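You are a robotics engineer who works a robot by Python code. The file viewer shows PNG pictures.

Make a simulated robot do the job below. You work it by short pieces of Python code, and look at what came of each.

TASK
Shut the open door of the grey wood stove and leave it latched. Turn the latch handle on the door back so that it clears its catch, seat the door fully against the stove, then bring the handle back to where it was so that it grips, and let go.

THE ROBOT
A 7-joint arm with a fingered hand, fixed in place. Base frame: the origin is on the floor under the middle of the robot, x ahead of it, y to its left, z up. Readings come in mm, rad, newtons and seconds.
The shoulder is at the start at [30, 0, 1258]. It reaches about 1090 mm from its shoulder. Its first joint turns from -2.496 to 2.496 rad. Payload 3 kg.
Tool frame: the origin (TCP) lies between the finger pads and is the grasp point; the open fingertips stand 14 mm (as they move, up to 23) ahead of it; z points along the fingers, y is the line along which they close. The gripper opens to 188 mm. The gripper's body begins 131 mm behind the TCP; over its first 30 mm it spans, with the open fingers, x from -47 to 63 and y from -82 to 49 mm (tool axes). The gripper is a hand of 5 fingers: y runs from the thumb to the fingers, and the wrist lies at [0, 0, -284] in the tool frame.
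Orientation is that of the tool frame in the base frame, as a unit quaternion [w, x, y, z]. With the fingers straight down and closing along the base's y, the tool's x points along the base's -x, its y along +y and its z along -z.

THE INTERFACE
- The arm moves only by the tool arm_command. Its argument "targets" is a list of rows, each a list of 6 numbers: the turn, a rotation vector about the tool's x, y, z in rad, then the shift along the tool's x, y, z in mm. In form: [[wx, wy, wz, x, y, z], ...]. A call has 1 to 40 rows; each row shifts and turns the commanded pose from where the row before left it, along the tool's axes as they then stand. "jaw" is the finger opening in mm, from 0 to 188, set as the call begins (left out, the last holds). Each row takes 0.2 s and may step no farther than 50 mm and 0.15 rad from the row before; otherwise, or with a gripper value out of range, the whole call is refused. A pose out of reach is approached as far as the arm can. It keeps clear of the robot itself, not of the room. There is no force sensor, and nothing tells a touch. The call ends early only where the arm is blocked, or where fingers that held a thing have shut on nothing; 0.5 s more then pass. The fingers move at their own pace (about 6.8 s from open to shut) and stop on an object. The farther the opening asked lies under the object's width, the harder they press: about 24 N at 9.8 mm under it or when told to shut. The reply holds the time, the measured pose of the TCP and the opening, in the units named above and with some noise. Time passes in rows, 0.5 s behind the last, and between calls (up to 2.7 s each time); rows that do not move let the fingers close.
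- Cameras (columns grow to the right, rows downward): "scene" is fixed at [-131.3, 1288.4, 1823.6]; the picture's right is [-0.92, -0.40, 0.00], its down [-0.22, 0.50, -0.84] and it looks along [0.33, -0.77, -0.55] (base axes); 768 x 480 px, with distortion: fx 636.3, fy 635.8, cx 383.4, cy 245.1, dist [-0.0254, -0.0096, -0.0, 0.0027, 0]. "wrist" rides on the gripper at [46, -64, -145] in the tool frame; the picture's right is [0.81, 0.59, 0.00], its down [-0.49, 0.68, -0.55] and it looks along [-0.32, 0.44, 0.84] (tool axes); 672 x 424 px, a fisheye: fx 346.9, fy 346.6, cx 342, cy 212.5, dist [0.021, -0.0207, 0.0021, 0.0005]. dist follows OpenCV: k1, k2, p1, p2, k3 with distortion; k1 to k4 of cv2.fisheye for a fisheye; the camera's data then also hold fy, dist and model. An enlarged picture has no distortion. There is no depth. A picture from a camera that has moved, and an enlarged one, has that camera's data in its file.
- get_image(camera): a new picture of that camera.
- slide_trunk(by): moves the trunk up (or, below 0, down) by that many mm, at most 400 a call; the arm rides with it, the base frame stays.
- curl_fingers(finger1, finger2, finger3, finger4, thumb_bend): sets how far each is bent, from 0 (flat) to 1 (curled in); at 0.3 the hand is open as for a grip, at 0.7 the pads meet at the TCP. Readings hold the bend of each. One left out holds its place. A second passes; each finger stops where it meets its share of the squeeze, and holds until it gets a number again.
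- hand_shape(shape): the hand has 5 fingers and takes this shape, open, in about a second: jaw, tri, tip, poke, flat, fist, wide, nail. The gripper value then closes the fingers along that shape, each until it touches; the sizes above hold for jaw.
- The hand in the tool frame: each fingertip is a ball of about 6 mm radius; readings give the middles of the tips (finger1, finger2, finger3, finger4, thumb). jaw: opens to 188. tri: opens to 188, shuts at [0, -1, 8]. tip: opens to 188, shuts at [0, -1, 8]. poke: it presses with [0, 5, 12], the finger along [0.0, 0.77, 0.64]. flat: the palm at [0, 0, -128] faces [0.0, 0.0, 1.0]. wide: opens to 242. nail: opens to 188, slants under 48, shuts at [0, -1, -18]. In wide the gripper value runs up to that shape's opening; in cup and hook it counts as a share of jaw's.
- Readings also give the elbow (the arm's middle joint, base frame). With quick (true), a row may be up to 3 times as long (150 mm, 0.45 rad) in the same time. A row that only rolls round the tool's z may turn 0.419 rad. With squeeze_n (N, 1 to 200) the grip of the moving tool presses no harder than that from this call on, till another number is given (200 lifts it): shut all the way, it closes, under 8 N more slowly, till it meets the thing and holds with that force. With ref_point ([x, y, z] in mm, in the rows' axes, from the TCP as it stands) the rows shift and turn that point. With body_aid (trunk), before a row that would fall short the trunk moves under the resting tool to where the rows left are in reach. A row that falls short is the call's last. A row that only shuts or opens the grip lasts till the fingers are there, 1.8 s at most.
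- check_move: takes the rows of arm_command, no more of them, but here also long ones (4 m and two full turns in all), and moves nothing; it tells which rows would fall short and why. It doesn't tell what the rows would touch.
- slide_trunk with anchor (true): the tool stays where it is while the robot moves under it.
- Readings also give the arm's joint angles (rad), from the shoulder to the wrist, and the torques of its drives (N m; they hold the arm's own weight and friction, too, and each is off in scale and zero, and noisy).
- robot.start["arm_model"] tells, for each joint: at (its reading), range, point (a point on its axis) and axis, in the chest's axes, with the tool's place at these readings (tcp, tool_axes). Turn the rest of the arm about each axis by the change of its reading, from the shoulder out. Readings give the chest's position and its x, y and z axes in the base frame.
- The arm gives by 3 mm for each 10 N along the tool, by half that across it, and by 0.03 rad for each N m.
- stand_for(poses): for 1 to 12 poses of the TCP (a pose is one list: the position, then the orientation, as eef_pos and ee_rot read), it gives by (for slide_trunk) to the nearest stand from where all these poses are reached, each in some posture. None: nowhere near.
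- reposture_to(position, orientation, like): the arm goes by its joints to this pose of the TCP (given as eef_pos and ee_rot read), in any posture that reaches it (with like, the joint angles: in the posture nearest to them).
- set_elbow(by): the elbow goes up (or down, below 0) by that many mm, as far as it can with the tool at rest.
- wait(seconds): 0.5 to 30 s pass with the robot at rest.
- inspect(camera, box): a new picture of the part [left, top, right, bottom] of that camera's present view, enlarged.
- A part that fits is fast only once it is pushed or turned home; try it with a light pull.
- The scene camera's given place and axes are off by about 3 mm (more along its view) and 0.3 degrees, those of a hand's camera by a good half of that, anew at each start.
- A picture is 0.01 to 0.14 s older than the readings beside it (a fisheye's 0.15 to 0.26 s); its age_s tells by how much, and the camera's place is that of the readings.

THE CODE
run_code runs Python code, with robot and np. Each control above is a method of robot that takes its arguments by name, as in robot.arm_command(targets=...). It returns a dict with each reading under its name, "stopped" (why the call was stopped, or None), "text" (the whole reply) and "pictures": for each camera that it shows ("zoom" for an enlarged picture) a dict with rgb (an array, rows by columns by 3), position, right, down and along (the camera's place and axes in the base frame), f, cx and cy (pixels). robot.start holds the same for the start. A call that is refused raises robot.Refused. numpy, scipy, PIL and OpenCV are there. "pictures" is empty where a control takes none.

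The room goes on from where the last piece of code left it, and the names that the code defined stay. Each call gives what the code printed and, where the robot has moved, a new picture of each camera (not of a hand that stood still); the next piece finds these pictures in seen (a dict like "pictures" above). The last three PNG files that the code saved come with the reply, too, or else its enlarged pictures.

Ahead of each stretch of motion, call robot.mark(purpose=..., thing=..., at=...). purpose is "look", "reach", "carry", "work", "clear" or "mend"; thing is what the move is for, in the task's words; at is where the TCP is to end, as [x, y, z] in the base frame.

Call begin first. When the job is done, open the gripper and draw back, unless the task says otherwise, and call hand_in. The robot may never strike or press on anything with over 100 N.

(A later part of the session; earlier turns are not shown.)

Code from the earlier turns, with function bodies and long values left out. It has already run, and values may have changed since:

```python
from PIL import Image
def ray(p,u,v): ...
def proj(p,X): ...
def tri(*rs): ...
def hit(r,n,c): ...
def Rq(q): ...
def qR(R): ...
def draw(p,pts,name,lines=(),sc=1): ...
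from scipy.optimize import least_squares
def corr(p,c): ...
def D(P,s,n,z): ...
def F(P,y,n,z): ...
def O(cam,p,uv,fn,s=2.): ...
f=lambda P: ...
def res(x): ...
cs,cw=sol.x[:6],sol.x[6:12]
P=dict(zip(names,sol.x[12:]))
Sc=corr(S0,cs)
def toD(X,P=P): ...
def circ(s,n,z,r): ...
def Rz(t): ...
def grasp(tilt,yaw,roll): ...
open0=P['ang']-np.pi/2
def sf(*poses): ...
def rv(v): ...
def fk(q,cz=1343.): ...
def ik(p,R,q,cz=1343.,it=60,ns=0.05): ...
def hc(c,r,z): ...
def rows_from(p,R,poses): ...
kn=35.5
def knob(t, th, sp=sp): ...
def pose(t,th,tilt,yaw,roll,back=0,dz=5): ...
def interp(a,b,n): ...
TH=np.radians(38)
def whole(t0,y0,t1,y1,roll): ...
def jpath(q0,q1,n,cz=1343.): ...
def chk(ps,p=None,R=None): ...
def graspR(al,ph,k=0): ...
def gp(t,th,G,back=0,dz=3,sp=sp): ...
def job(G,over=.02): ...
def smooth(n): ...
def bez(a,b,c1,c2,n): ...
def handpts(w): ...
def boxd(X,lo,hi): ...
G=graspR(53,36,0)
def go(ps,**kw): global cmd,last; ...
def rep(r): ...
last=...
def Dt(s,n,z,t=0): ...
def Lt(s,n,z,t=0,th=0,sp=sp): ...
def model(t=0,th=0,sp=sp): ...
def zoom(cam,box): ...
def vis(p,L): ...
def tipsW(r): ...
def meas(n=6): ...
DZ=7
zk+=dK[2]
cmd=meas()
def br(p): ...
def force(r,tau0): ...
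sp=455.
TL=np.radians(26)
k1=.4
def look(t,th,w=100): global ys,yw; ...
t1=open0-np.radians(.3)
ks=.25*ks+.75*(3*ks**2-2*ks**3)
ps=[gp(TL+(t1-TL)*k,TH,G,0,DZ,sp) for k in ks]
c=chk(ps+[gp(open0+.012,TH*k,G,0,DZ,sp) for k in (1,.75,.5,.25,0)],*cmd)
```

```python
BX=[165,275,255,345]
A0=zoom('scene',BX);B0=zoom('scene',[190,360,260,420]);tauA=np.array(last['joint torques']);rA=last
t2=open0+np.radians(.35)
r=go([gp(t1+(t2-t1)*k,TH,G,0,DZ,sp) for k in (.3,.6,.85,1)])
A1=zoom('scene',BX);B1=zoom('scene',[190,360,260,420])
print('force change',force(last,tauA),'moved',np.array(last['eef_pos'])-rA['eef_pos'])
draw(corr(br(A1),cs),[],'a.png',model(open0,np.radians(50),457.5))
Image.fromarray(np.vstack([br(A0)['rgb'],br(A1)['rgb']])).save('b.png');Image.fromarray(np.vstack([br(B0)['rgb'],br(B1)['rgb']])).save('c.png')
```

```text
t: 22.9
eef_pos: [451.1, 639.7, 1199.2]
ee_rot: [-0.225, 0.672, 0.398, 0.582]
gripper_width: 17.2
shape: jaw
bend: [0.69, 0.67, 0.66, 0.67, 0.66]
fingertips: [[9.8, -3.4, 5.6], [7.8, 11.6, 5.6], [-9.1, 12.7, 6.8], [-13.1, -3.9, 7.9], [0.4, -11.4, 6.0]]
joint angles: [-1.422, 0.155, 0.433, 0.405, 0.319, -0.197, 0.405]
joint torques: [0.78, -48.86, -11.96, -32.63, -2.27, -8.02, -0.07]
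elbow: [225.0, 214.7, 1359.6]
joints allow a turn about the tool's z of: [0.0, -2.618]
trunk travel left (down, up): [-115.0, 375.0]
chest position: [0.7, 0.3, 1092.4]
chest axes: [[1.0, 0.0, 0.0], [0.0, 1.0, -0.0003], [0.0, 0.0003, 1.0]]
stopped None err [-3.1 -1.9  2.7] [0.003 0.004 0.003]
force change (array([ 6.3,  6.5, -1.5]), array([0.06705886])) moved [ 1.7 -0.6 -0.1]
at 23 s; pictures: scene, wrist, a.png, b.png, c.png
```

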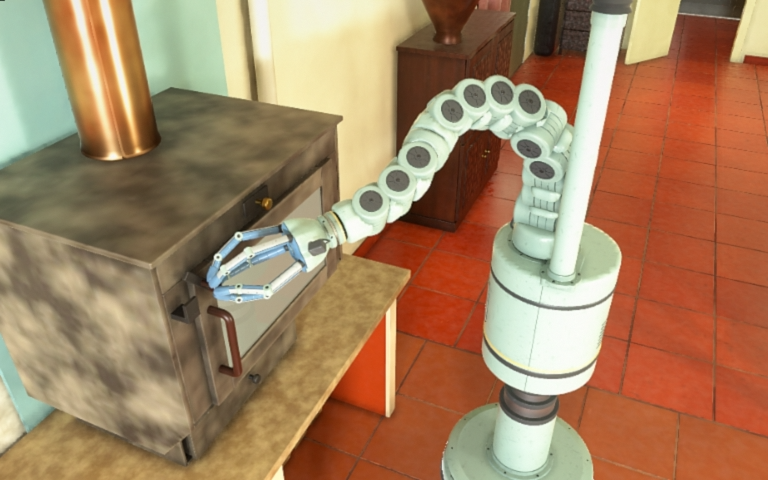

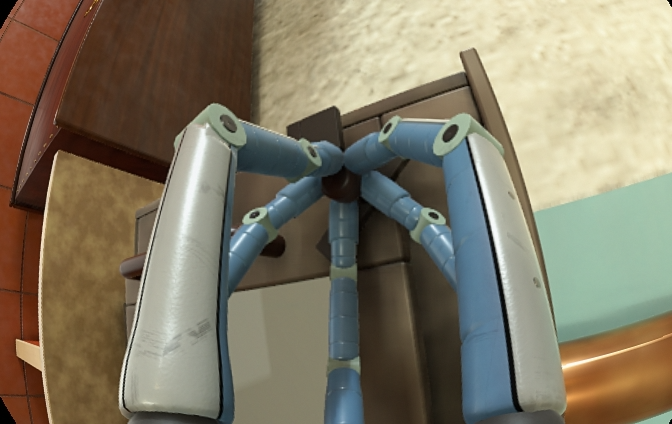

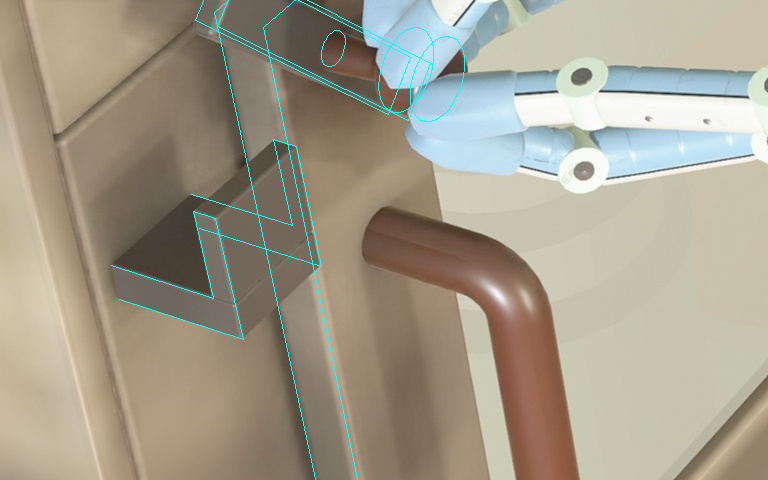

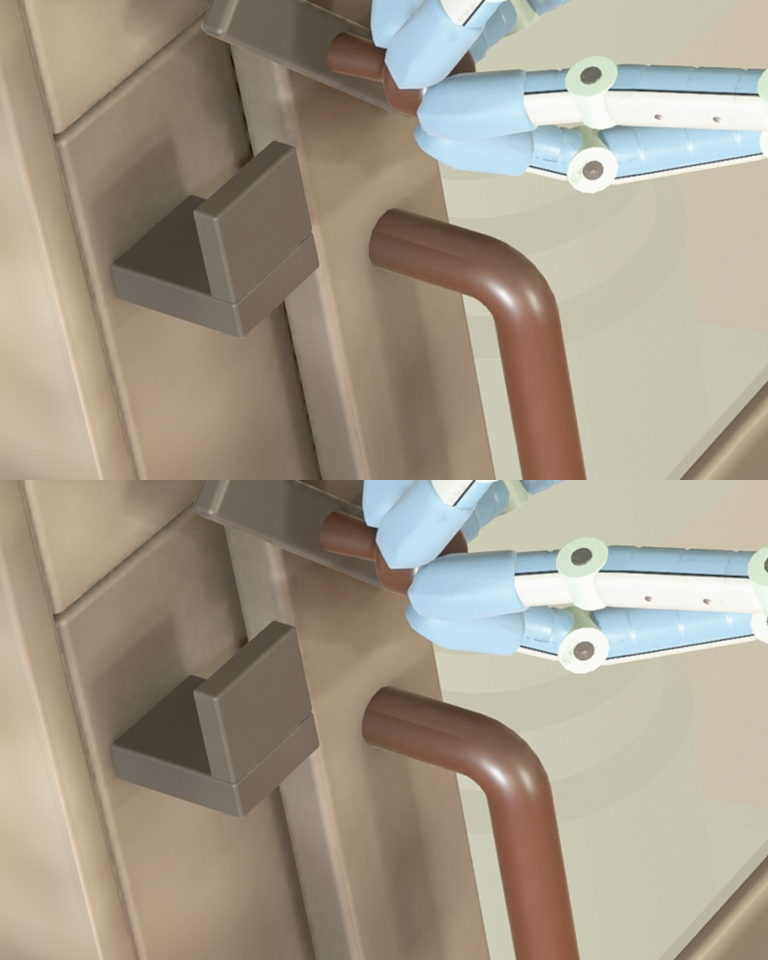

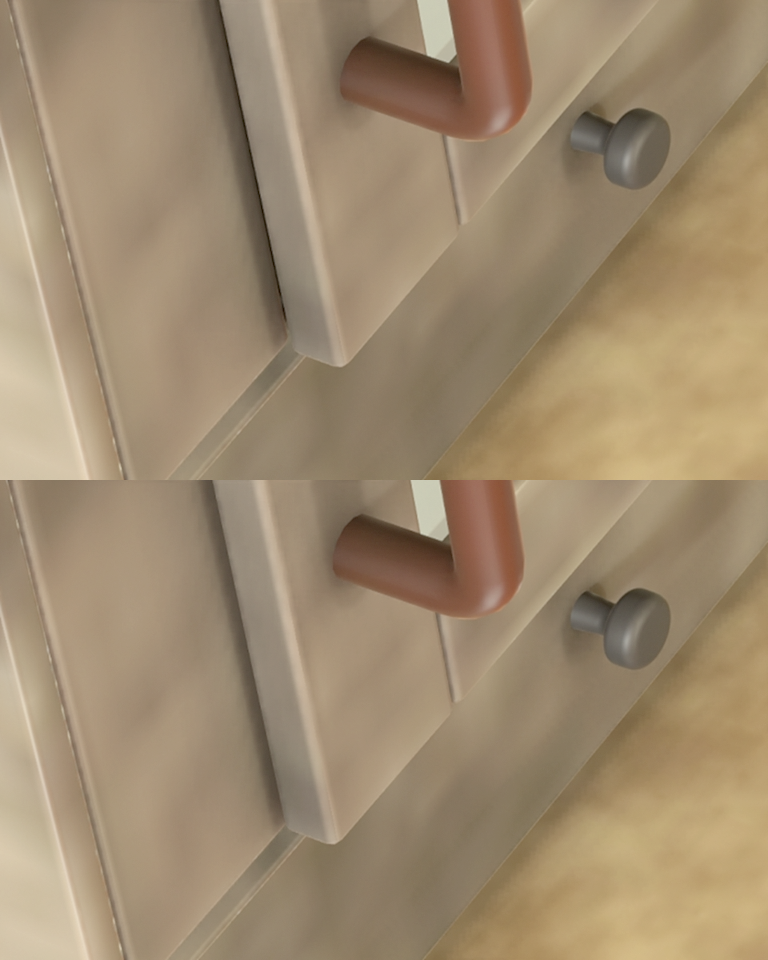

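```python
t3=open0+np.radians(.5);sp=455.3
robot.mark(purpose='work',thing='latch handle',at=[float(v) for v in gp(open0,0,G,0,DZ,sp)[0]])
thm=np.radians(15)
r=go([gp(t2+(t3-t2)*min(1,2*k),TH+(thm-TH)*k,G,0,DZ,sp) for k in smooth(9)])
A2=zoom('scene',BX);B2=zoom('scene',[190,360,260,420]);yw=zoom('wrist',[250,60,470,280])
draw(corr(br(A2),cs),[],'a.png',model(open0,thm,sp));draw(br(yw),[],'b.png');Image.fromarray(np.vstack([br(A2)['rgb'],br(B2)['rgb']])).save('c.png')
```

```text
t: 25.1
eef_pos: [451.8, 647.8, 1193.8]
ee_rot: [-0.084, 0.706, 0.501, 0.493]
gripper_width: 17.2
shape: jaw
bend: [0.69, 0.68, 0.66, 0.66, 0.66]
fingertips: [[8.7, -2.0, 6.8], [6.0, 10.2, 6.1], [-10.3, 13.2, 8.4], [-14.1, -5.4, 7.7], [0.4, -11.4, 6.0]]
joint angles: [-1.401, 0.202, 0.222, 0.286, 1.92, -0.168, -1.004]
joint torques: [6.17, -39.5, -3.0, -31.39, -2.27, 0.54, -0.02]
elbow: [181.0, 270.0, 1405.1]
joints allow a turn about the tool's z of: [1.222, -1.92]
trunk travel left (down, up): [-115.0, 375.0]
chest position: [-0.9, -0.6, 1092.2]
chest axes: [[1.0, -0.0001, 0.0005], [0.0001, 1.0, -0.0004], [-0.0005, 0.0004, 1.0]]
stopped None err [-3.8 -0.5  6.7] [ 0.006  0.001 -0.009]
at 25 s; pictures: scene, wrist, a.png, b.png, c.png
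```

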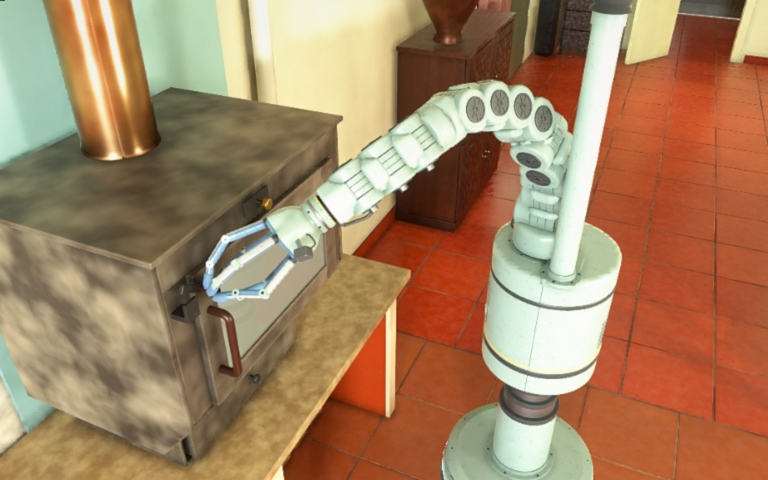

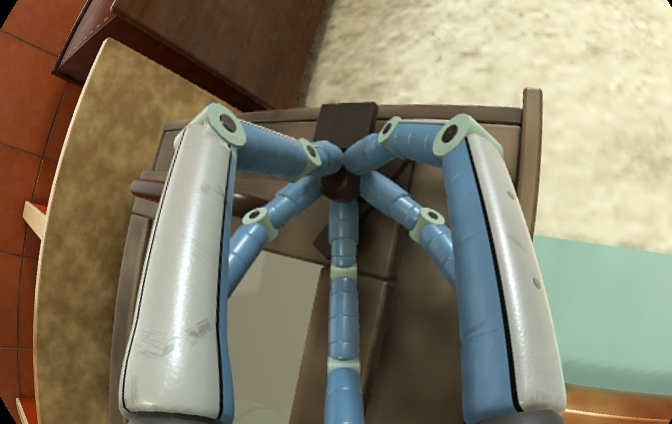

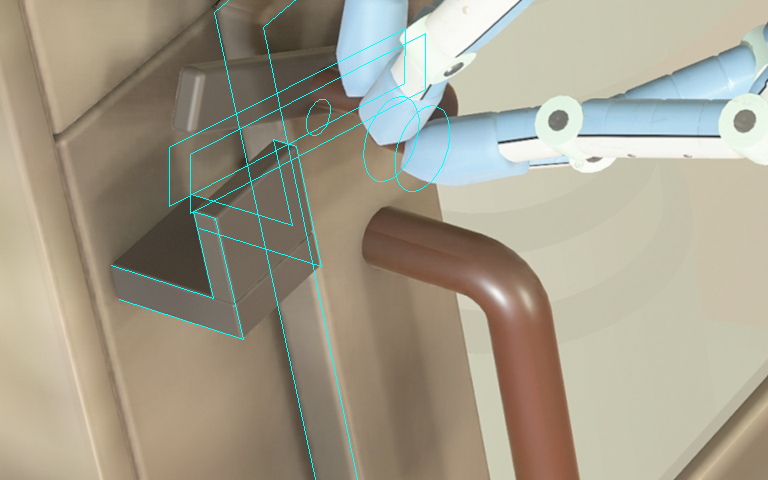

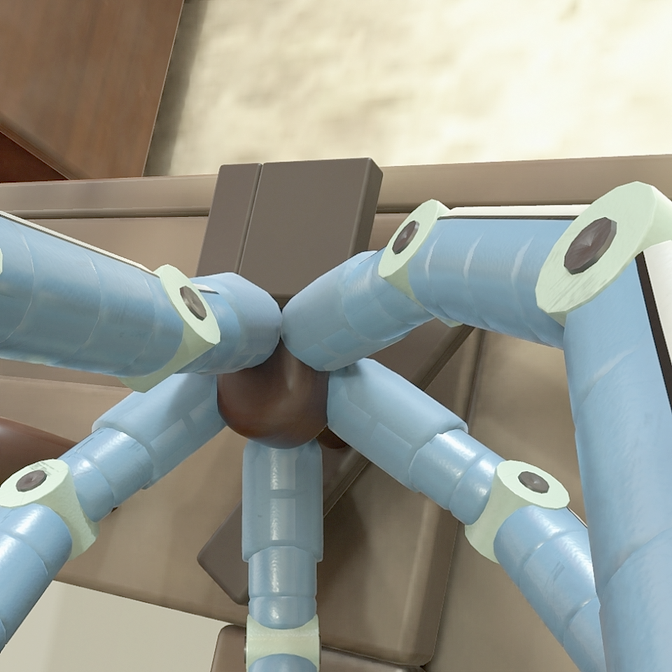

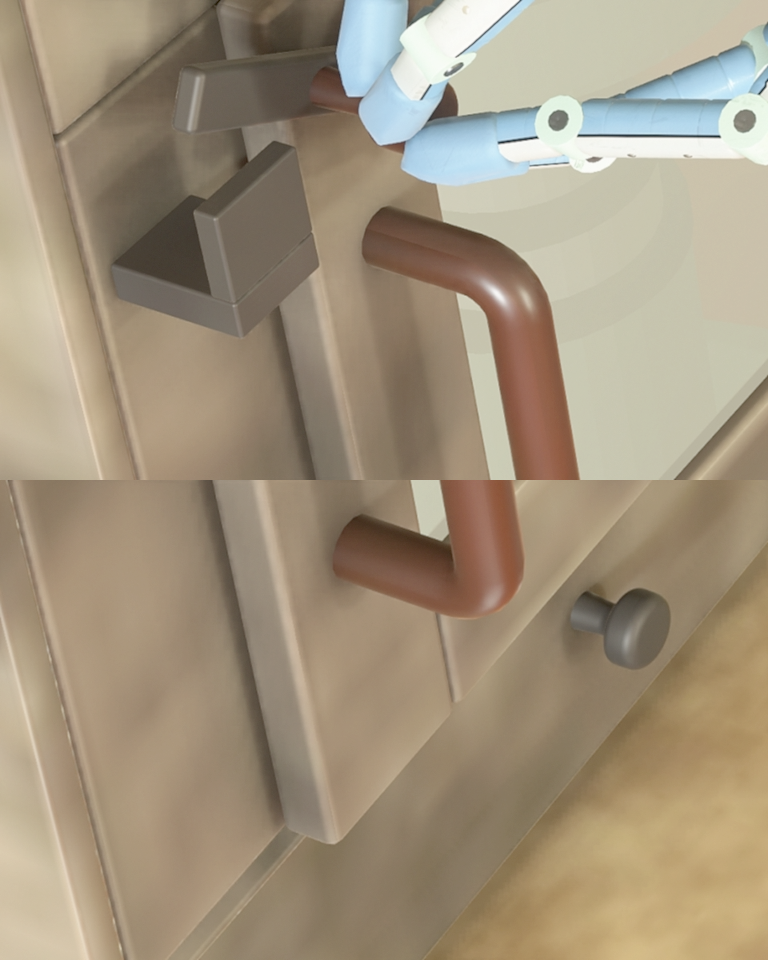

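```python
free=[([-0.552,0.058,0.08,0.473,-0.178,0.36,-0.963],[-1.0,-12.27,-0.02,-4.2,0.07,-0.04,0.15]),
([-0.646,0.012,0.154,0.559,0.084,0.239,-0.639],[-0.46,-10.29,0.28,-3.5,0.43,-0.16,0.11]),
([-0.709,-0.002,0.07,0.298,0.215,0.59,-0.431],[-0.83,-9.05,0.38,-5.73,0.71,-0.16,0.05]),
([-1.227,-0.159,-0.023,0.607,0.709,0.145,0.04],[-1.68,-3.95,0.96,-5.57,0.47,-0.56,0.16]),
([-1.286,-0.129,0.003,0.614,0.707,0.094,0.03],[-1.65,-5.02,1.38,-5.93,0.37,-0.22,0.07])]
idx=[0,1,1,1,2,2,3,3,3,3,4,5,5,5,6]
def greg(q):
    p,R,J,pp=fk(np.array(q));pts=np.vstack([pp,p-R[:,2]*150]);Y=np.zeros((7,len(pts)))
    for h,j in enumerate(idx):
        ax=J[3:,j]/np.linalg.norm(J[3:,j])
        for m in range(h+1,len(pts)): Y[j,m]+=np.cross(ax,pts[m]-pp[h])[2]/1000
    return np.stack([Y[:,:10].sum(1),Y[:,10:15].sum(1),Y[:,15]],1)
A=np.vstack([np.hstack([greg(q),np.eye(7)]) for q,t in free]);b=np.concatenate([t for q,t in free])
A=np.vstack([A,np.hstack([np.zeros((7,3)),np.eye(7)*.3])]);b=np.r_[b,np.zeros(7)]
gm=np.linalg.lstsq(A,b,rcond=None)[0];print(gm.round(2),np.std(A@gm-b))
def load(r): return force(r,greg(r['joint angles'])@gm[:3]+gm[3:])
print('before press',load(rA),'now',load(last))
def fit_latch(p,pts):
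    f=lambda x: np.concatenate([proj(corr(p,cs),Lt(s,n,z,x[0],x[1],x[2]))[0]-uv for (s,n,z),uv in pts]+[[(x[2]-455.3)/1.]])
    s=least_squares(f,[open0,.3,455.3],x_scale=[.001,.01,1]);return np.degrees(open0-s.x[0]).round(2),np.degrees(s.x[1]).round(1),s.x[2].round(1),s.fun.round(1)
print(fit_latch(A2,[((P['b1'],P['bn1'],P['bzt']),(198,69)),((P['b1'],P['bn0'],P['bzt']),(179,64)),((P['b1'],P['bn1'],P['bzb']),(190,134)),((P['b1'],P['bn0'],P['bzb']),(172,128)),((P['ks'],P['bn1'],zk),(324,88))]))
```

```text
[ 2.3   1.03  2.02 -1.1  -1.89  0.81  2.69  0.28  0.49  0.11] 0.3353787636606749
before press (array([-4.7, -5.7, 17.3]), array([3.79613884])) now (array([ 6.4, -4. ,  9.8]), array([3.27598983]))
(np.float64(-0.05), np.float64(29.9), np.float64(455.9), array([ 3.9,  1.7,  1.5,  0.3,  0.8,  0.1, -2.5, -0.5, -3.9, -2. ,  0.6]))
at 25 s; pictures: none, as the robot has not moved
```

```python
ps=[]
for k in smooth(9):
    p,R=gp(t3+(t2-t3)*k,thm*(1-k),G,0,DZ,sp);ps.append((p+[0,0,-5.5*k],R))
c=chk(ps,*cmd);print(c)
def look2(th=0):
    global A3,yw
    A3=zoom('scene',BX);B3=zoom('scene',[190,360,260,420]);yw=zoom('wrist',[250,60,470,280])
    draw(corr(br(A3),cs),[],'a.png',model(open0,th,sp));draw(br(yw),[],'b.png');Image.fromarray(np.vstack([br(A3)['rgb'],br(B3)['rgb']])).save('c.png')
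if c.startswith('every'):
    r=go(ps);print(load(last));look2()
```

```text
every row is in reach
t: 26.8
eef_pos: [452.1, 648.1, 1193.4]
ee_rot: [-0.067, 0.71, 0.514, 0.476]
gripper_width: 17.1
shape: jaw
bend: [0.69, 0.68, 0.66, 0.66, 0.66]
fingertips: [[8.7, -2.0, 6.8], [6.0, 10.2, 6.1], [-9.0, 12.4, 7.5], [-13.9, -5.3, 8.9], [0.4, -11.4, 6.0]]
joint angles: [-1.417, 0.215, 0.215, 0.258, 2.098, -0.195, -1.201]
joint torques: [2.16, -43.34, -6.49, -26.19, -1.86, 2.24, -0.02]
elbow: [174.7, 276.5, 1406.0]
joints allow a turn about the tool's z of: [0.349, -1.745]
trunk travel left (down, up): [-115.0, 375.0]
chest position: [0.2, 1.4, 1090.1]
chest axes: [[1.0, 0.0, -0.0002], [0.0, 1.0, -0.0006], [0.0002, 0.0006, 1.0]]
stopped in row 4: the arm was blocked; the commanded pose is now the measured one
stopped stopped in row 4: the arm was blocked; the commanded pose is now the measured one err [-2.2 -2.3 18.9] [ 0.213  0.006 -0.012]
(array([-1.7, -8. , 11.4]), array([3.48611164]))
at 27 s; pictures: scene, wrist, a.png, b.png, c.png
```

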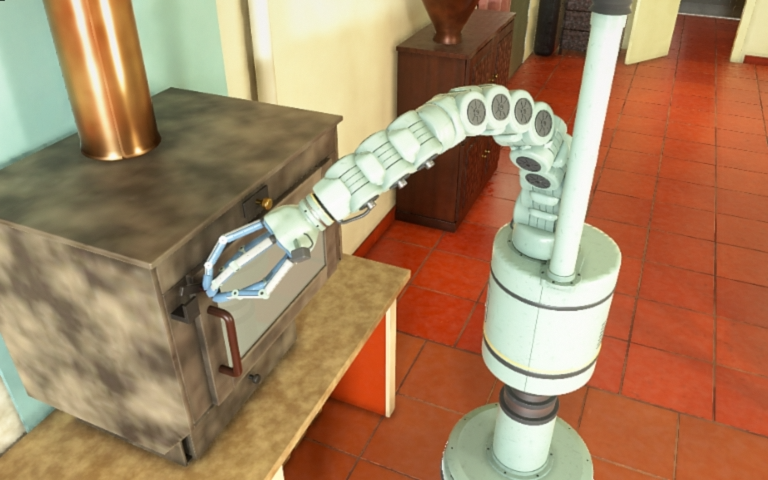

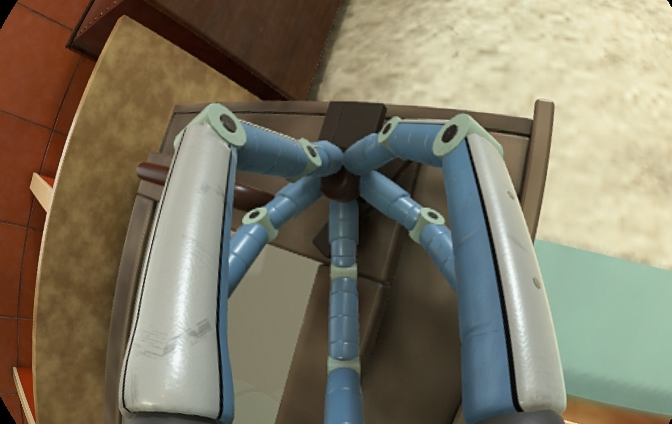

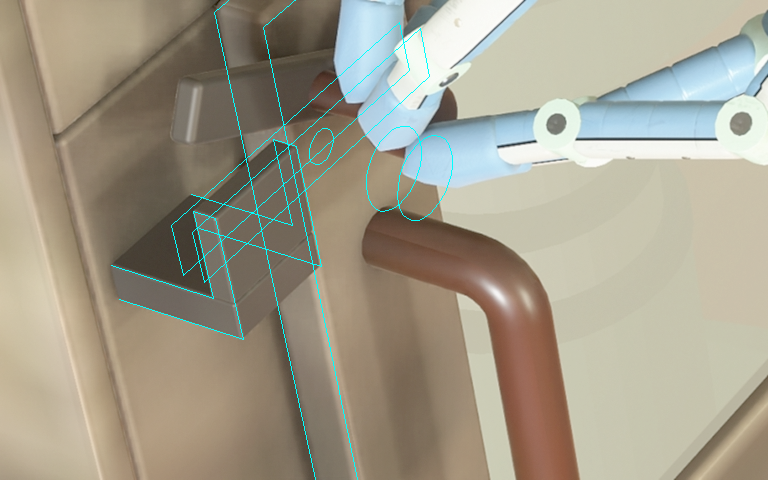

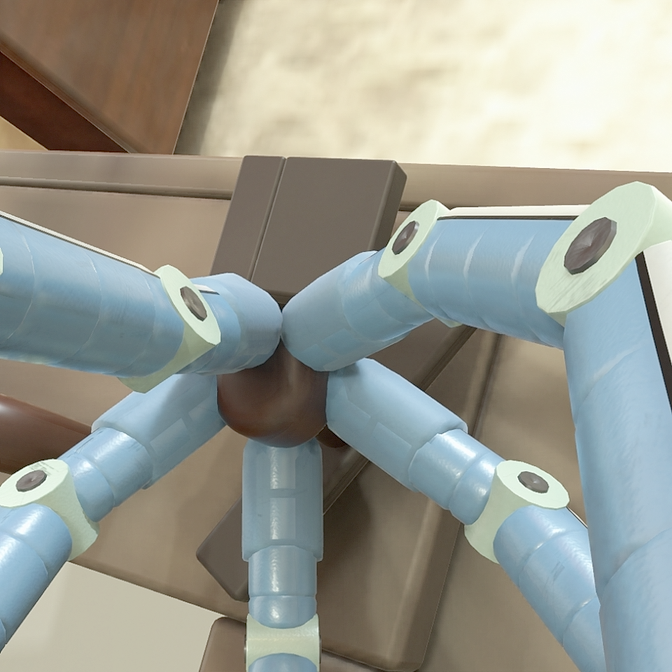

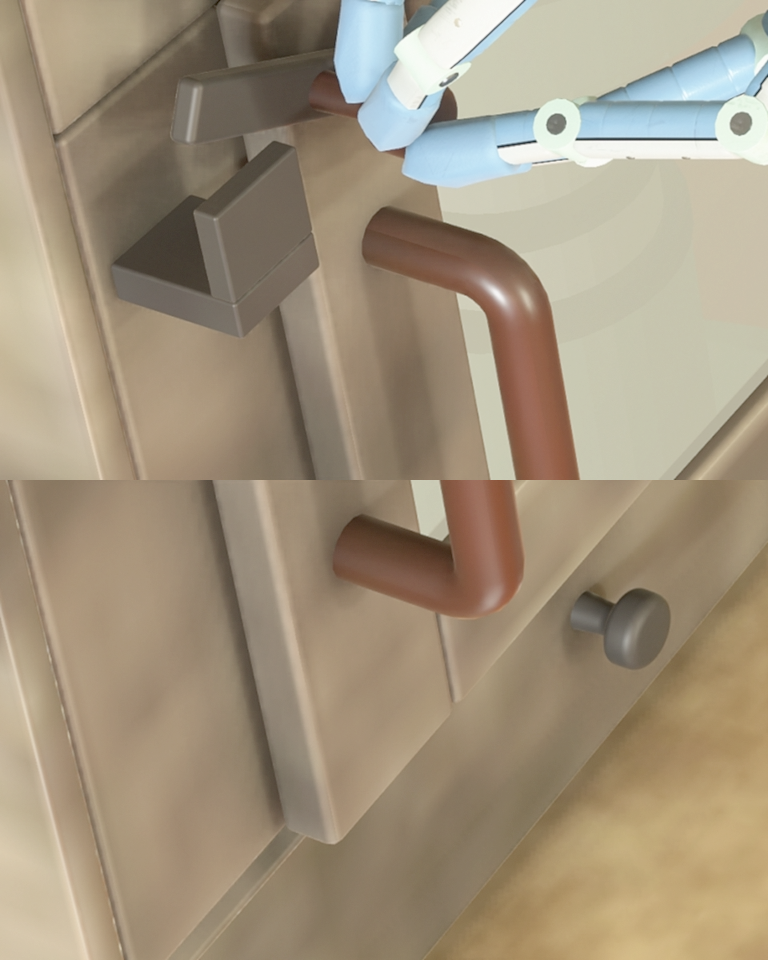

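```python
cmd=meas();print(cmd[0])
C1=zoom('scene',[172,278,226,322]);C2=zoom('wrist',[320,90,420,200]);C3=zoom('scene',[400,40,640,260])
print(fit_latch(A3,[((P['b1'],P['bn1'],P['bzt']),(196,80)),((P['b1'],P['bn0'],P['bzt']),(177,75)),((P['b1'],P['bn1'],P['bzb']),(189,145)),((P['b1'],P['bn0'],P['bzb']),(170,139)),((P['ks'],P['bn1'],zk),(322,92))]))
print('tips',tipsW(last).round(1))
S=[([-1.154,-0.059,0.265,0.611,0.621,-0.044,-0.059],[1.82,-17.1,-0.72,-13.08,-0.19,-3.14,0.08]),
([-1.105,0.051,0.618,0.604,-0.002,-0.206,0.124],[-0.08,-37.97,-0.11,-9.4,-2.31,-2.95,0.03]),
([-1.419,0.152,0.436,0.408,0.309,-0.197,0.403],[-0.64,-52.92,-12.68,-27.17,-2.39,-6.59,-0.06]),
([-1.422,0.155,0.433,0.405,0.319,-0.197,0.405],[0.78,-48.86,-11.96,-32.63,-2.27,-8.02,-0.07]),
([-1.401,0.202,0.222,0.286,1.92,-0.168,-1.004],[6.17,-39.5,-3.0,-31.39,-2.27,0.54,-0.02]),
([-1.417,0.215,0.215,0.258,2.098,-0.195,-1.201],[2.16,-43.34,-6.49,-26.19,-1.86,2.24,-0.02])]
for q,t in free+S:
    g=greg(q);J=fk(np.array(q))[2][:3]/1000
    print(np.round(t,1),'\n   grav',(g@gm[:3]+gm[3:]).round(1),'F',np.linalg.lstsq(J.T,np.array(t)-g@gm[:3]-gm[3:],rcond=None)[0].round(1))
print(J.round(2))
draw(br(C1),[],'a.png');draw(br(C2),[],'b.png');draw(C3,[],'c.png')
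```

```text
[ 452.1  648.1 1193.4]
(np.float64(-0.06), np.float64(28.0), np.float64(456.0), array([ 3.2,  1.8,  0.8,  0.3,  0.5, -0.2, -1.8, -0.7, -2.9, -1.7,  0.7]))
tips [[ 454.8  658.8 1195.4]
 [ 464.   651.  1198.6]
 [ 466.3  640.8 1187.6]
 [ 453.   646.5 1176.2]
 [ 446.7  657.1 1186. ]]
[ -1.  -12.3  -0.   -4.2   0.1  -0.    0.2] 
   grav [ -1.1 -12.2   0.1  -4.7   0.3   0.1   0.1] F [ 0.  -0.3 -0.1]
[ -0.5 -10.3   0.3  -3.5   0.4  -0.2   0.1] 
   grav [ -1.1 -10.2   0.3  -4.2   0.4   0.    0.1] F [ 0.  -0.5 -0. ]
[-0.8 -9.   0.4 -5.7  0.7 -0.2  0. ] 
   grav [-1.1 -8.9  0.3 -4.7  0.5 -0.3  0.1] F [ 0.3 -0.2  0.5]
[-1.7 -4.   1.  -5.6  0.5 -0.6  0.2] 
   grav [-1.1 -3.9  1.2 -5.8  0.4 -0.5  0.1] F [-0.1 -0.2 -0. ]
[-1.6 -5.   1.4 -5.9  0.4 -0.2  0.1] 
   grav [-1.1 -5.2  1.  -5.9  0.4 -0.5  0.1] F [-0.6  0.6 -0.1]
[  1.8 -17.1  -0.7 -13.1  -0.2  -3.1   0.1] 
   grav [-1.1 -8.4 -0.1 -4.8  0.2 -0.1  0.1] F [ 2.6 -6.7  5.3]
[ -0.1 -38.   -0.1  -9.4  -2.3  -3.    0. ] 
   grav [ -1.1 -12.4  -1.5   0.3  -0.1   0.    0.1] F [ 0.5 -1.5 13.7]
[ -0.6 -52.9 -12.7 -27.2  -2.4  -6.6  -0.1] 
   grav [ -1.1 -16.3  -3.4  -4.2  -0.   -0.4   0.1] F [-4.7 -5.7 17.3]
[  0.8 -48.9 -12.  -32.6  -2.3  -8.   -0.1] 
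   grav [ -1.1 -16.4  -3.4  -4.3  -0.   -0.4   0.1] F [ 1.4  0.5 15.8]
[  6.2 -39.5  -3.  -31.4  -2.3   0.5  -0. ] 
   grav [ -1.1 -18.7  -2.2  -6.6   0.1   1.4   0.1] F [ 6.4 -4.   9.8]
[  2.2 -43.3  -6.5 -26.2  -1.9   2.2  -0. ] 
   grav [ -1.1 -19.1  -2.2  -6.7   0.1   1.6   0.1] F [-1.7 -8.  11.4]
[[ 0.65  0.02  0.54 -0.88 -0.14 -0.3   0.  ]
 [-0.42  0.13 -0.46 -0.23  0.04  0.78 -0.  ]
 [ 0.   -2.06 -0.5  -2.02 -0.12  0.59  0.  ]]
at 27 s; pictures: a.png, b.png, c.png
```

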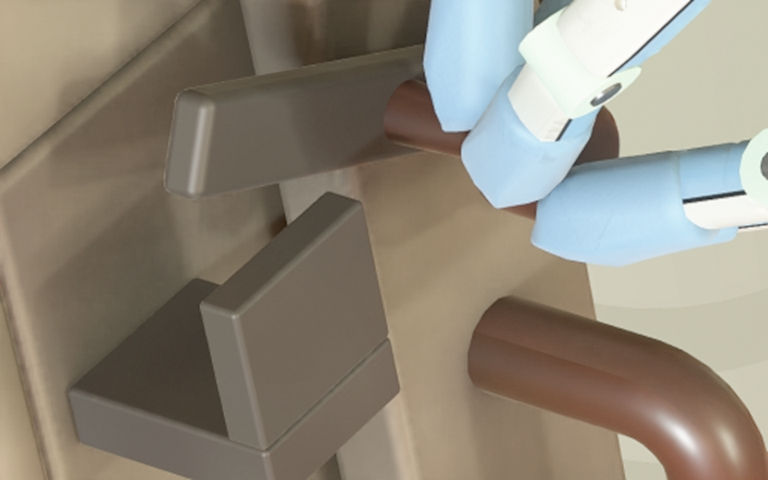

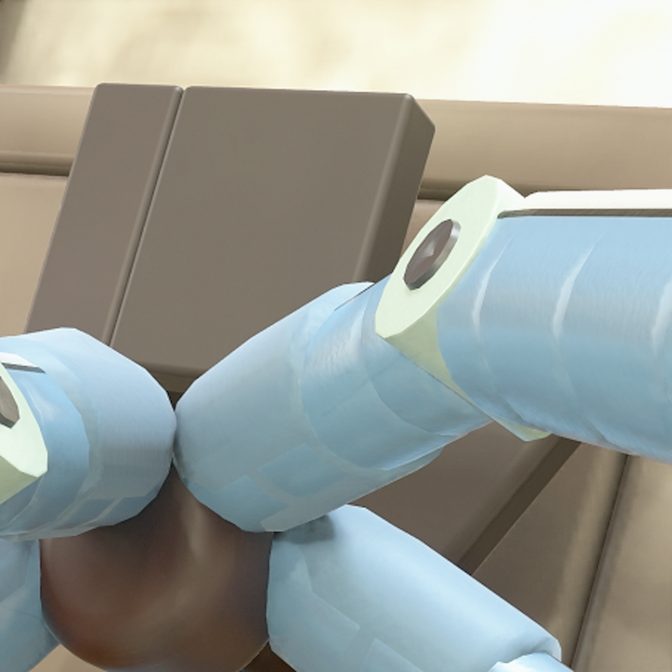

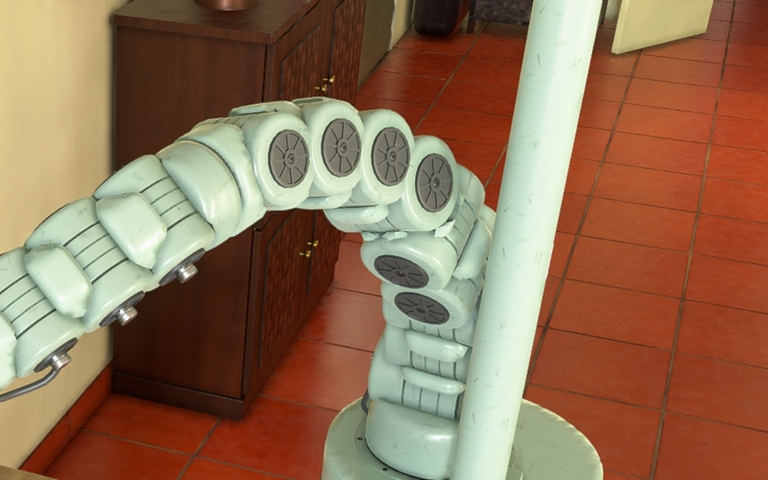

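```python
sp=456.;th0=np.radians(28)
Kp=lambda th:Lt(P['ks'],kn,zk,open0,th,sp)
pc,Rc=cmd;kt=Rc.T@(Kp(th0)-pc);print('knob in tool',kt.round(1))
ps=[]
for k in np.linspace(0,1,15)[1:]:
    R=rv(np.array([-np.radians(12.2)*k,0,0]))@Rc
    ps.append((Kp(th0*(1-k))-R@kt+[2.5*min(1,3*k),0,0],R))
c=chk(ps,*cmd);print(c)
if c.startswith('every'):
    r=go(ps);print(load(last));look2()
```

```text
knob in tool [-1.4  0.5  4.9]
every row is in reach
t: 27.8
eef_pos: [452.1, 648.4, 1193.1]
ee_rot: [-0.062, 0.713, 0.516, 0.471]
gripper_width: 17.1
shape: jaw
bend: [0.69, 0.68, 0.66, 0.66, 0.66]
fingertips: [[8.7, -2.0, 6.8], [6.0, 10.2, 6.1], [-9.0, 12.4, 7.5], [-13.9, -5.3, 8.9], [0.4, -11.4, 6.0]]
joint angles: [-1.44, 0.218, 0.223, 0.246, 2.131, -0.206, -1.253]
joint torques: [1.32, -45.73, -8.05, -26.48, -1.82, 3.6, 0.03]
elbow: [173.7, 280.1, 1405.4]
joints allow a turn about the tool's z of: [0.0, -1.745]
trunk travel left (down, up): [-115.0, 375.0]
chest position: [0.3, 1.5, 1090.1]
chest axes: [[1.0, 0.0, -0.0003], [0.0, 1.0, -0.0006], [0.0003, 0.0006, 1.0]]
stopped in row 3: the arm was blocked; the commanded pose is now the measured one
stopped stopped in row 3: the arm was blocked; the commanded pose is now the measured one err [-2.5 -4.1 13.8] [ 0.198  0.004 -0.005]
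(array([-3.7, -8.6, 12.5]), array([3.54178103]))
at 28 s; pictures: scene, wrist, a.png, b.png, c.png
```

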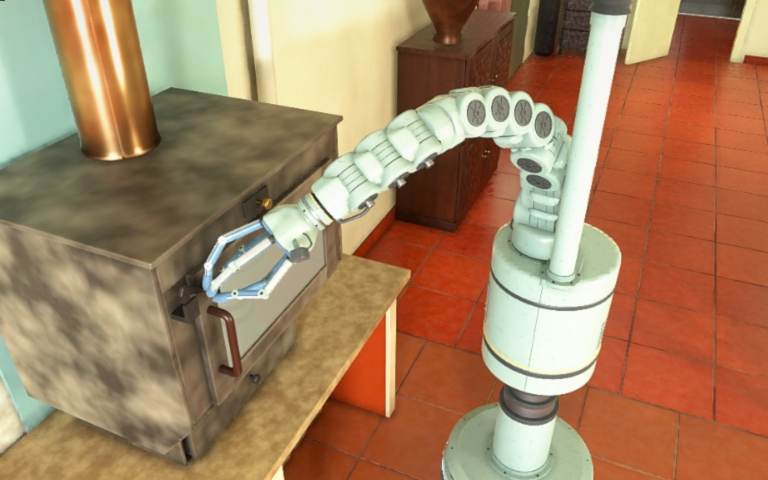

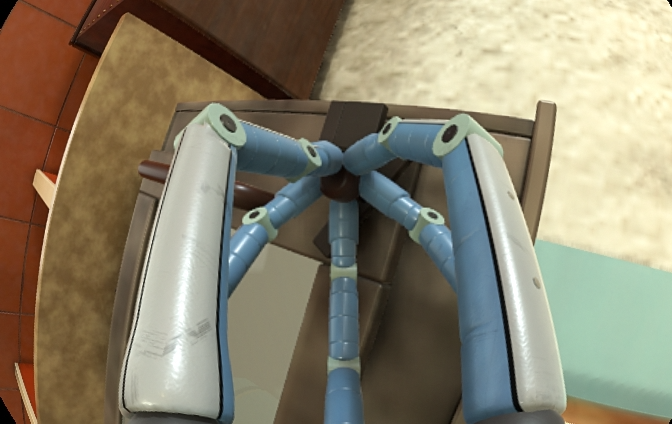

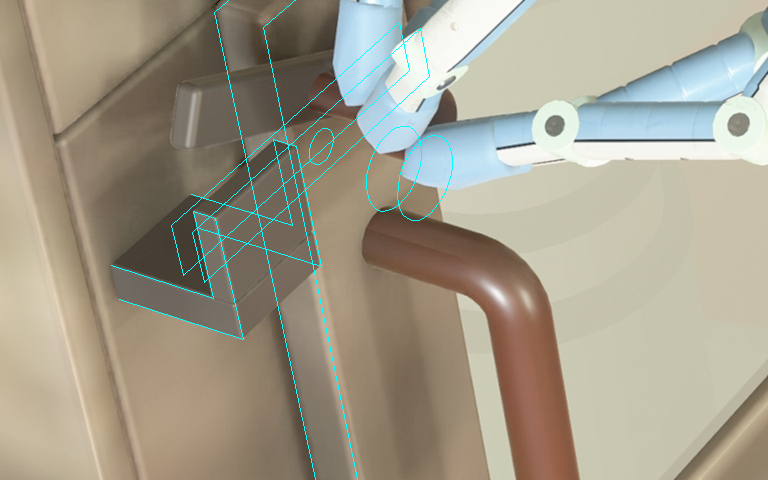

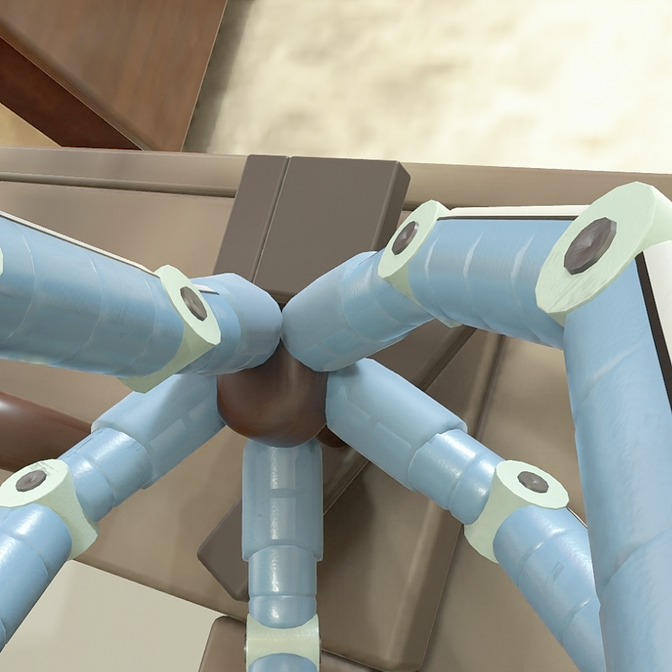

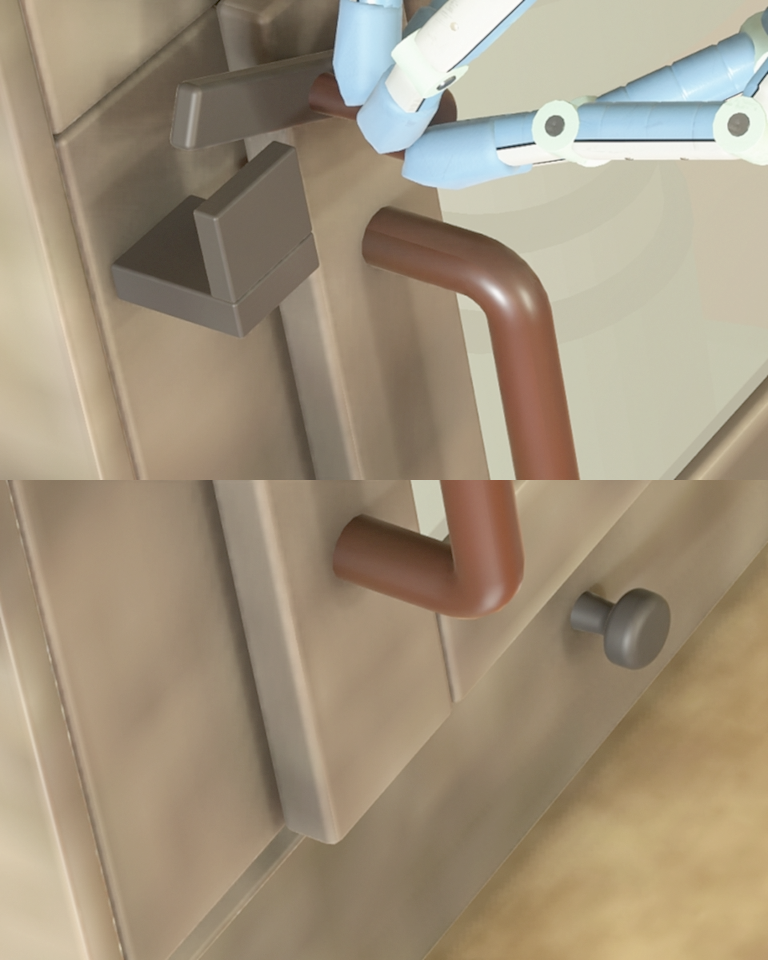

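```python
cmd=meas()
M1=zoom('scene',[515,110,615,200]);M2=zoom('scene',[505,215,625,300])
a=ray(Sc,581,167);b=ray(Sc,562.5,273);b=(b[0]+[0,0,252.4],b[1]);Mast,e=tri(a,b);print('mast',Mast,e)
def mastd(q):
    pp=fk(np.array(q),1090.)[3][:8];X=np.vstack([A+(B-A)*k for A,B in zip(pp,pp[1:]) for k in (0,.25,.5,.75)])
    return round(float(np.linalg.norm(X[:,:2]-Mast[:2],axis=1).min()),1)
for q,t in free+S+[(last['joint angles'],0)]: print(q,mastd(q))
qn=np.array(last['joint angles']);pn,Rn=fk(qn,1090.)[:2];print(pn)
for sg in (1,-1):
    q=qn.copy();prev=None
    for i in range(16):
        J=fk(q,1090.)[2];nv=np.linalg.svd(J)[2][-1]
        nv*=np.sign(nv[0])*sg if prev is None else np.sign(nv@prev);prev=nv
        q,e=ik(pn,Rn,q+nv*.15,1090.,it=6,ns=0)
        if i%2: print(sg,q.round(2),'mast',mastd(q),'elbow',fk(q,1090.)[3][9].round())
draw(corr(M1,cs),fk(qn,1090.)[3],'a.png',[np.array([[Mast[0],Mast[1],z] for z in (1000,1400)])]);draw(corr(M2,cs),[],'b.png',[hc(Mast,27,Mast[2]-253)])
```

```text
mast [ -31.4  118.3 1270.1] [1.2, 1.2]
[-0.552, 0.058, 0.08, 0.473, -0.178, 0.36, -0.963] 133.0
[-0.646, 0.012, 0.154, 0.559, 0.084, 0.239, -0.639] 132.6
[-0.709, -0.002, 0.07, 0.298, 0.215, 0.59, -0.431] 133.3
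[-1.227, -0.159, -0.023, 0.607, 0.709, 0.145, 0.04] 133.3
[-1.286, -0.129, 0.003, 0.614, 0.707, 0.094, 0.03] 133.3
[-1.154, -0.059, 0.265, 0.611, 0.621, -0.044, -0.059] 133.3
[-1.105, 0.051, 0.618, 0.604, -0.002, -0.206, 0.124] 123.4
[-1.419, 0.152, 0.436, 0.408, 0.309, -0.197, 0.403] 95.1
[-1.422, 0.155, 0.433, 0.405, 0.319, -0.197, 0.405] 94.4
[-1.401, 0.202, 0.222, 0.286, 1.92, -0.168, -1.004] 88.1
[-1.417, 0.215, 0.215, 0.258, 2.098, -0.195, -1.201] 85.4
[-1.44, 0.218, 0.223, 0.246, 2.131, -0.206, -1.253] 83.4
[ 451.3490894   648.73426538 1194.46370482]
1 [-1.26  0.22  0.09  0.26  2.34 -0.19 -1.26] mast 96.3 elbow [ 170.  285. 1410.]
1 [-1.1   0.22 -0.02  0.26  2.56 -0.18 -1.32] mast 108.5 elbow [ 164.  288. 1411.]
1 [-0.95  0.22 -0.13  0.26  2.79 -0.18 -1.39] mast 118.7 elbow [ 158.  291. 1408.]
1 [-0.87  0.22 -0.19  0.25  2.86 -0.18 -1.43] mast 123.3 elbow [ 156.  292. 1405.]
1 [-0.85  0.22 -0.2   0.25  2.86 -0.18 -1.44] mast 124.0 elbow [ 155.  292. 1405.]
1 [-0.85  0.22 -0.2   0.25  2.86 -0.18 -1.44] mast 124.1 elbow [ 155.  292. 1404.]
1 [-0.85  0.22 -0.2   0.25  2.86 -0.18 -1.44] mast 124.1 elbow [ 155.  292. 1404.]
1 [-0.85  0.22 -0.2   0.25  2.86 -0.18 -1.44] mast 124.1 elbow [ 155.  292. 1404.]
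-1 [-1.64  0.21  0.35  0.21  1.98 -0.22 -1.31] mast 70.7 elbow [ 176.  279. 1392.]
-1 [-1.87  0.21  0.47  0.16  1.9  -0.24 -1.43] mast 57.4 elbow [ 168.  281. 1377.]
-1 [-2.06  0.22  0.55  0.09  1.97 -0.25 -1.62] mast 40.4 elbow [ 152.  290. 1361.]
-1 [-2.16  0.25  0.58  0.03  2.17 -0.27 -1.81] mast 22.0 elbow [ 135.  302. 1346.]
-1 [-2.19  0.3   0.6  -0.03  2.4  -0.3  -1.96] mast 6.7 elbow [ 123.  316. 1328.]
-1 [-2.18  0.37  0.61 -0.09  2.65 -0.35 -2.06] mast 7.1 elbow [ 117.  330. 1304.]
-1 [-2.12  0.44  0.61 -0.14  2.86 -0.4  -2.09] mast 9.3 elbow [ 121.  341. 1277.]
-1 [-2.09  0.47  0.62 -0.17  2.86 -0.43 -2.09] mast 6.0 elbow [ 125.  344. 1267.]
at 28 s; pictures: a.png, b.png
```

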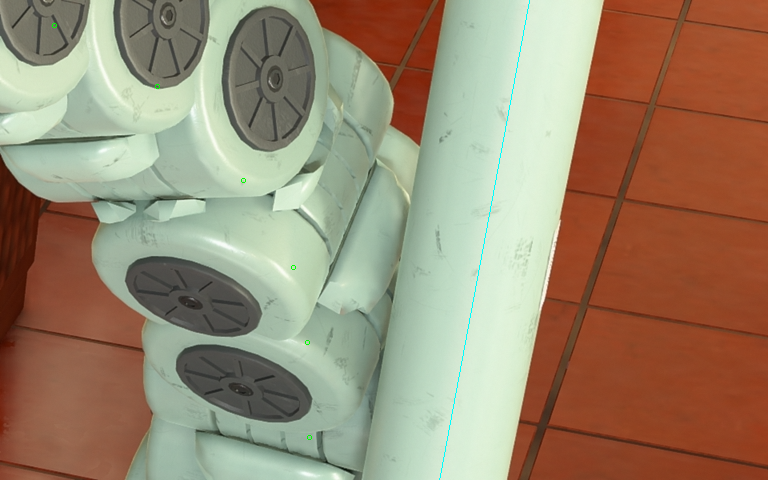

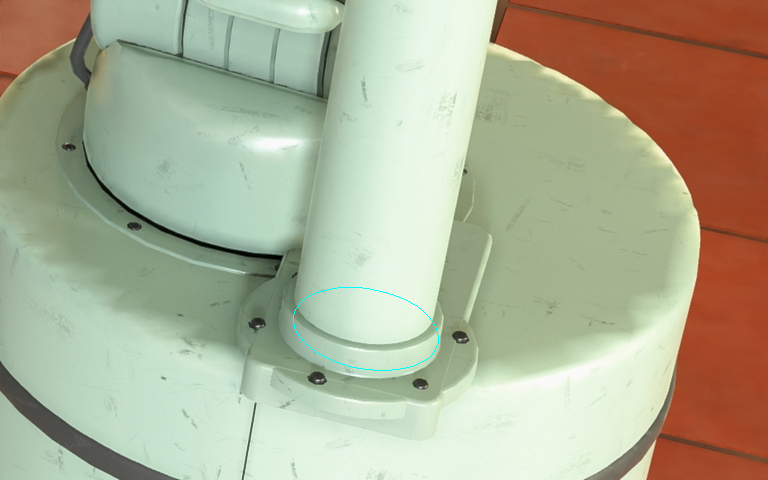

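```python
robot.mark(purpose='mend',thing='latch handle',at=[float(v) for v in cmd[0]])
last=robot.set_elbow(by=6);rep(last);print('mast',mastd(last['joint angles']),load(last));look2()
```

```text
t: 28.8
eef_pos: [452.1, 648.4, 1193.2]
ee_rot: [-0.062, 0.713, 0.516, 0.471]
gripper_width: 17.1
shape: jaw
bend: [0.69, 0.68, 0.66, 0.66, 0.66]
fingertips: [[8.7, -2.0, 6.8], [6.0, 10.2, 6.1], [-9.0, 12.4, 7.5], [-13.9, -5.3, 8.9], [0.4, -11.4, 6.0]]
joint angles: [-1.44, 0.218, 0.225, 0.246, 2.131, -0.206, -1.253]
joint torques: [0.72, -48.68, -8.57, -28.62, -1.88, 4.49, 0.0]
elbow: [175.6, 279.7, 1403.7]
trunk travel left (down, up): [-115.0, 375.0]
chest position: [0.2, 1.5, 1090.1]
chest axes: [[1.0, 0.0, -0.0002], [0.0, 1.0, -0.0006], [0.0002, 0.0006, 1.0]]
stopped None err [0.  0.  0.1] [-0. -0.  0.]
mast 83.4 (array([-4.4, -8.9, 13.9]), array([1.85121601]))
at 29 s; pictures: scene, wrist, a.png, b.png, c.png
```

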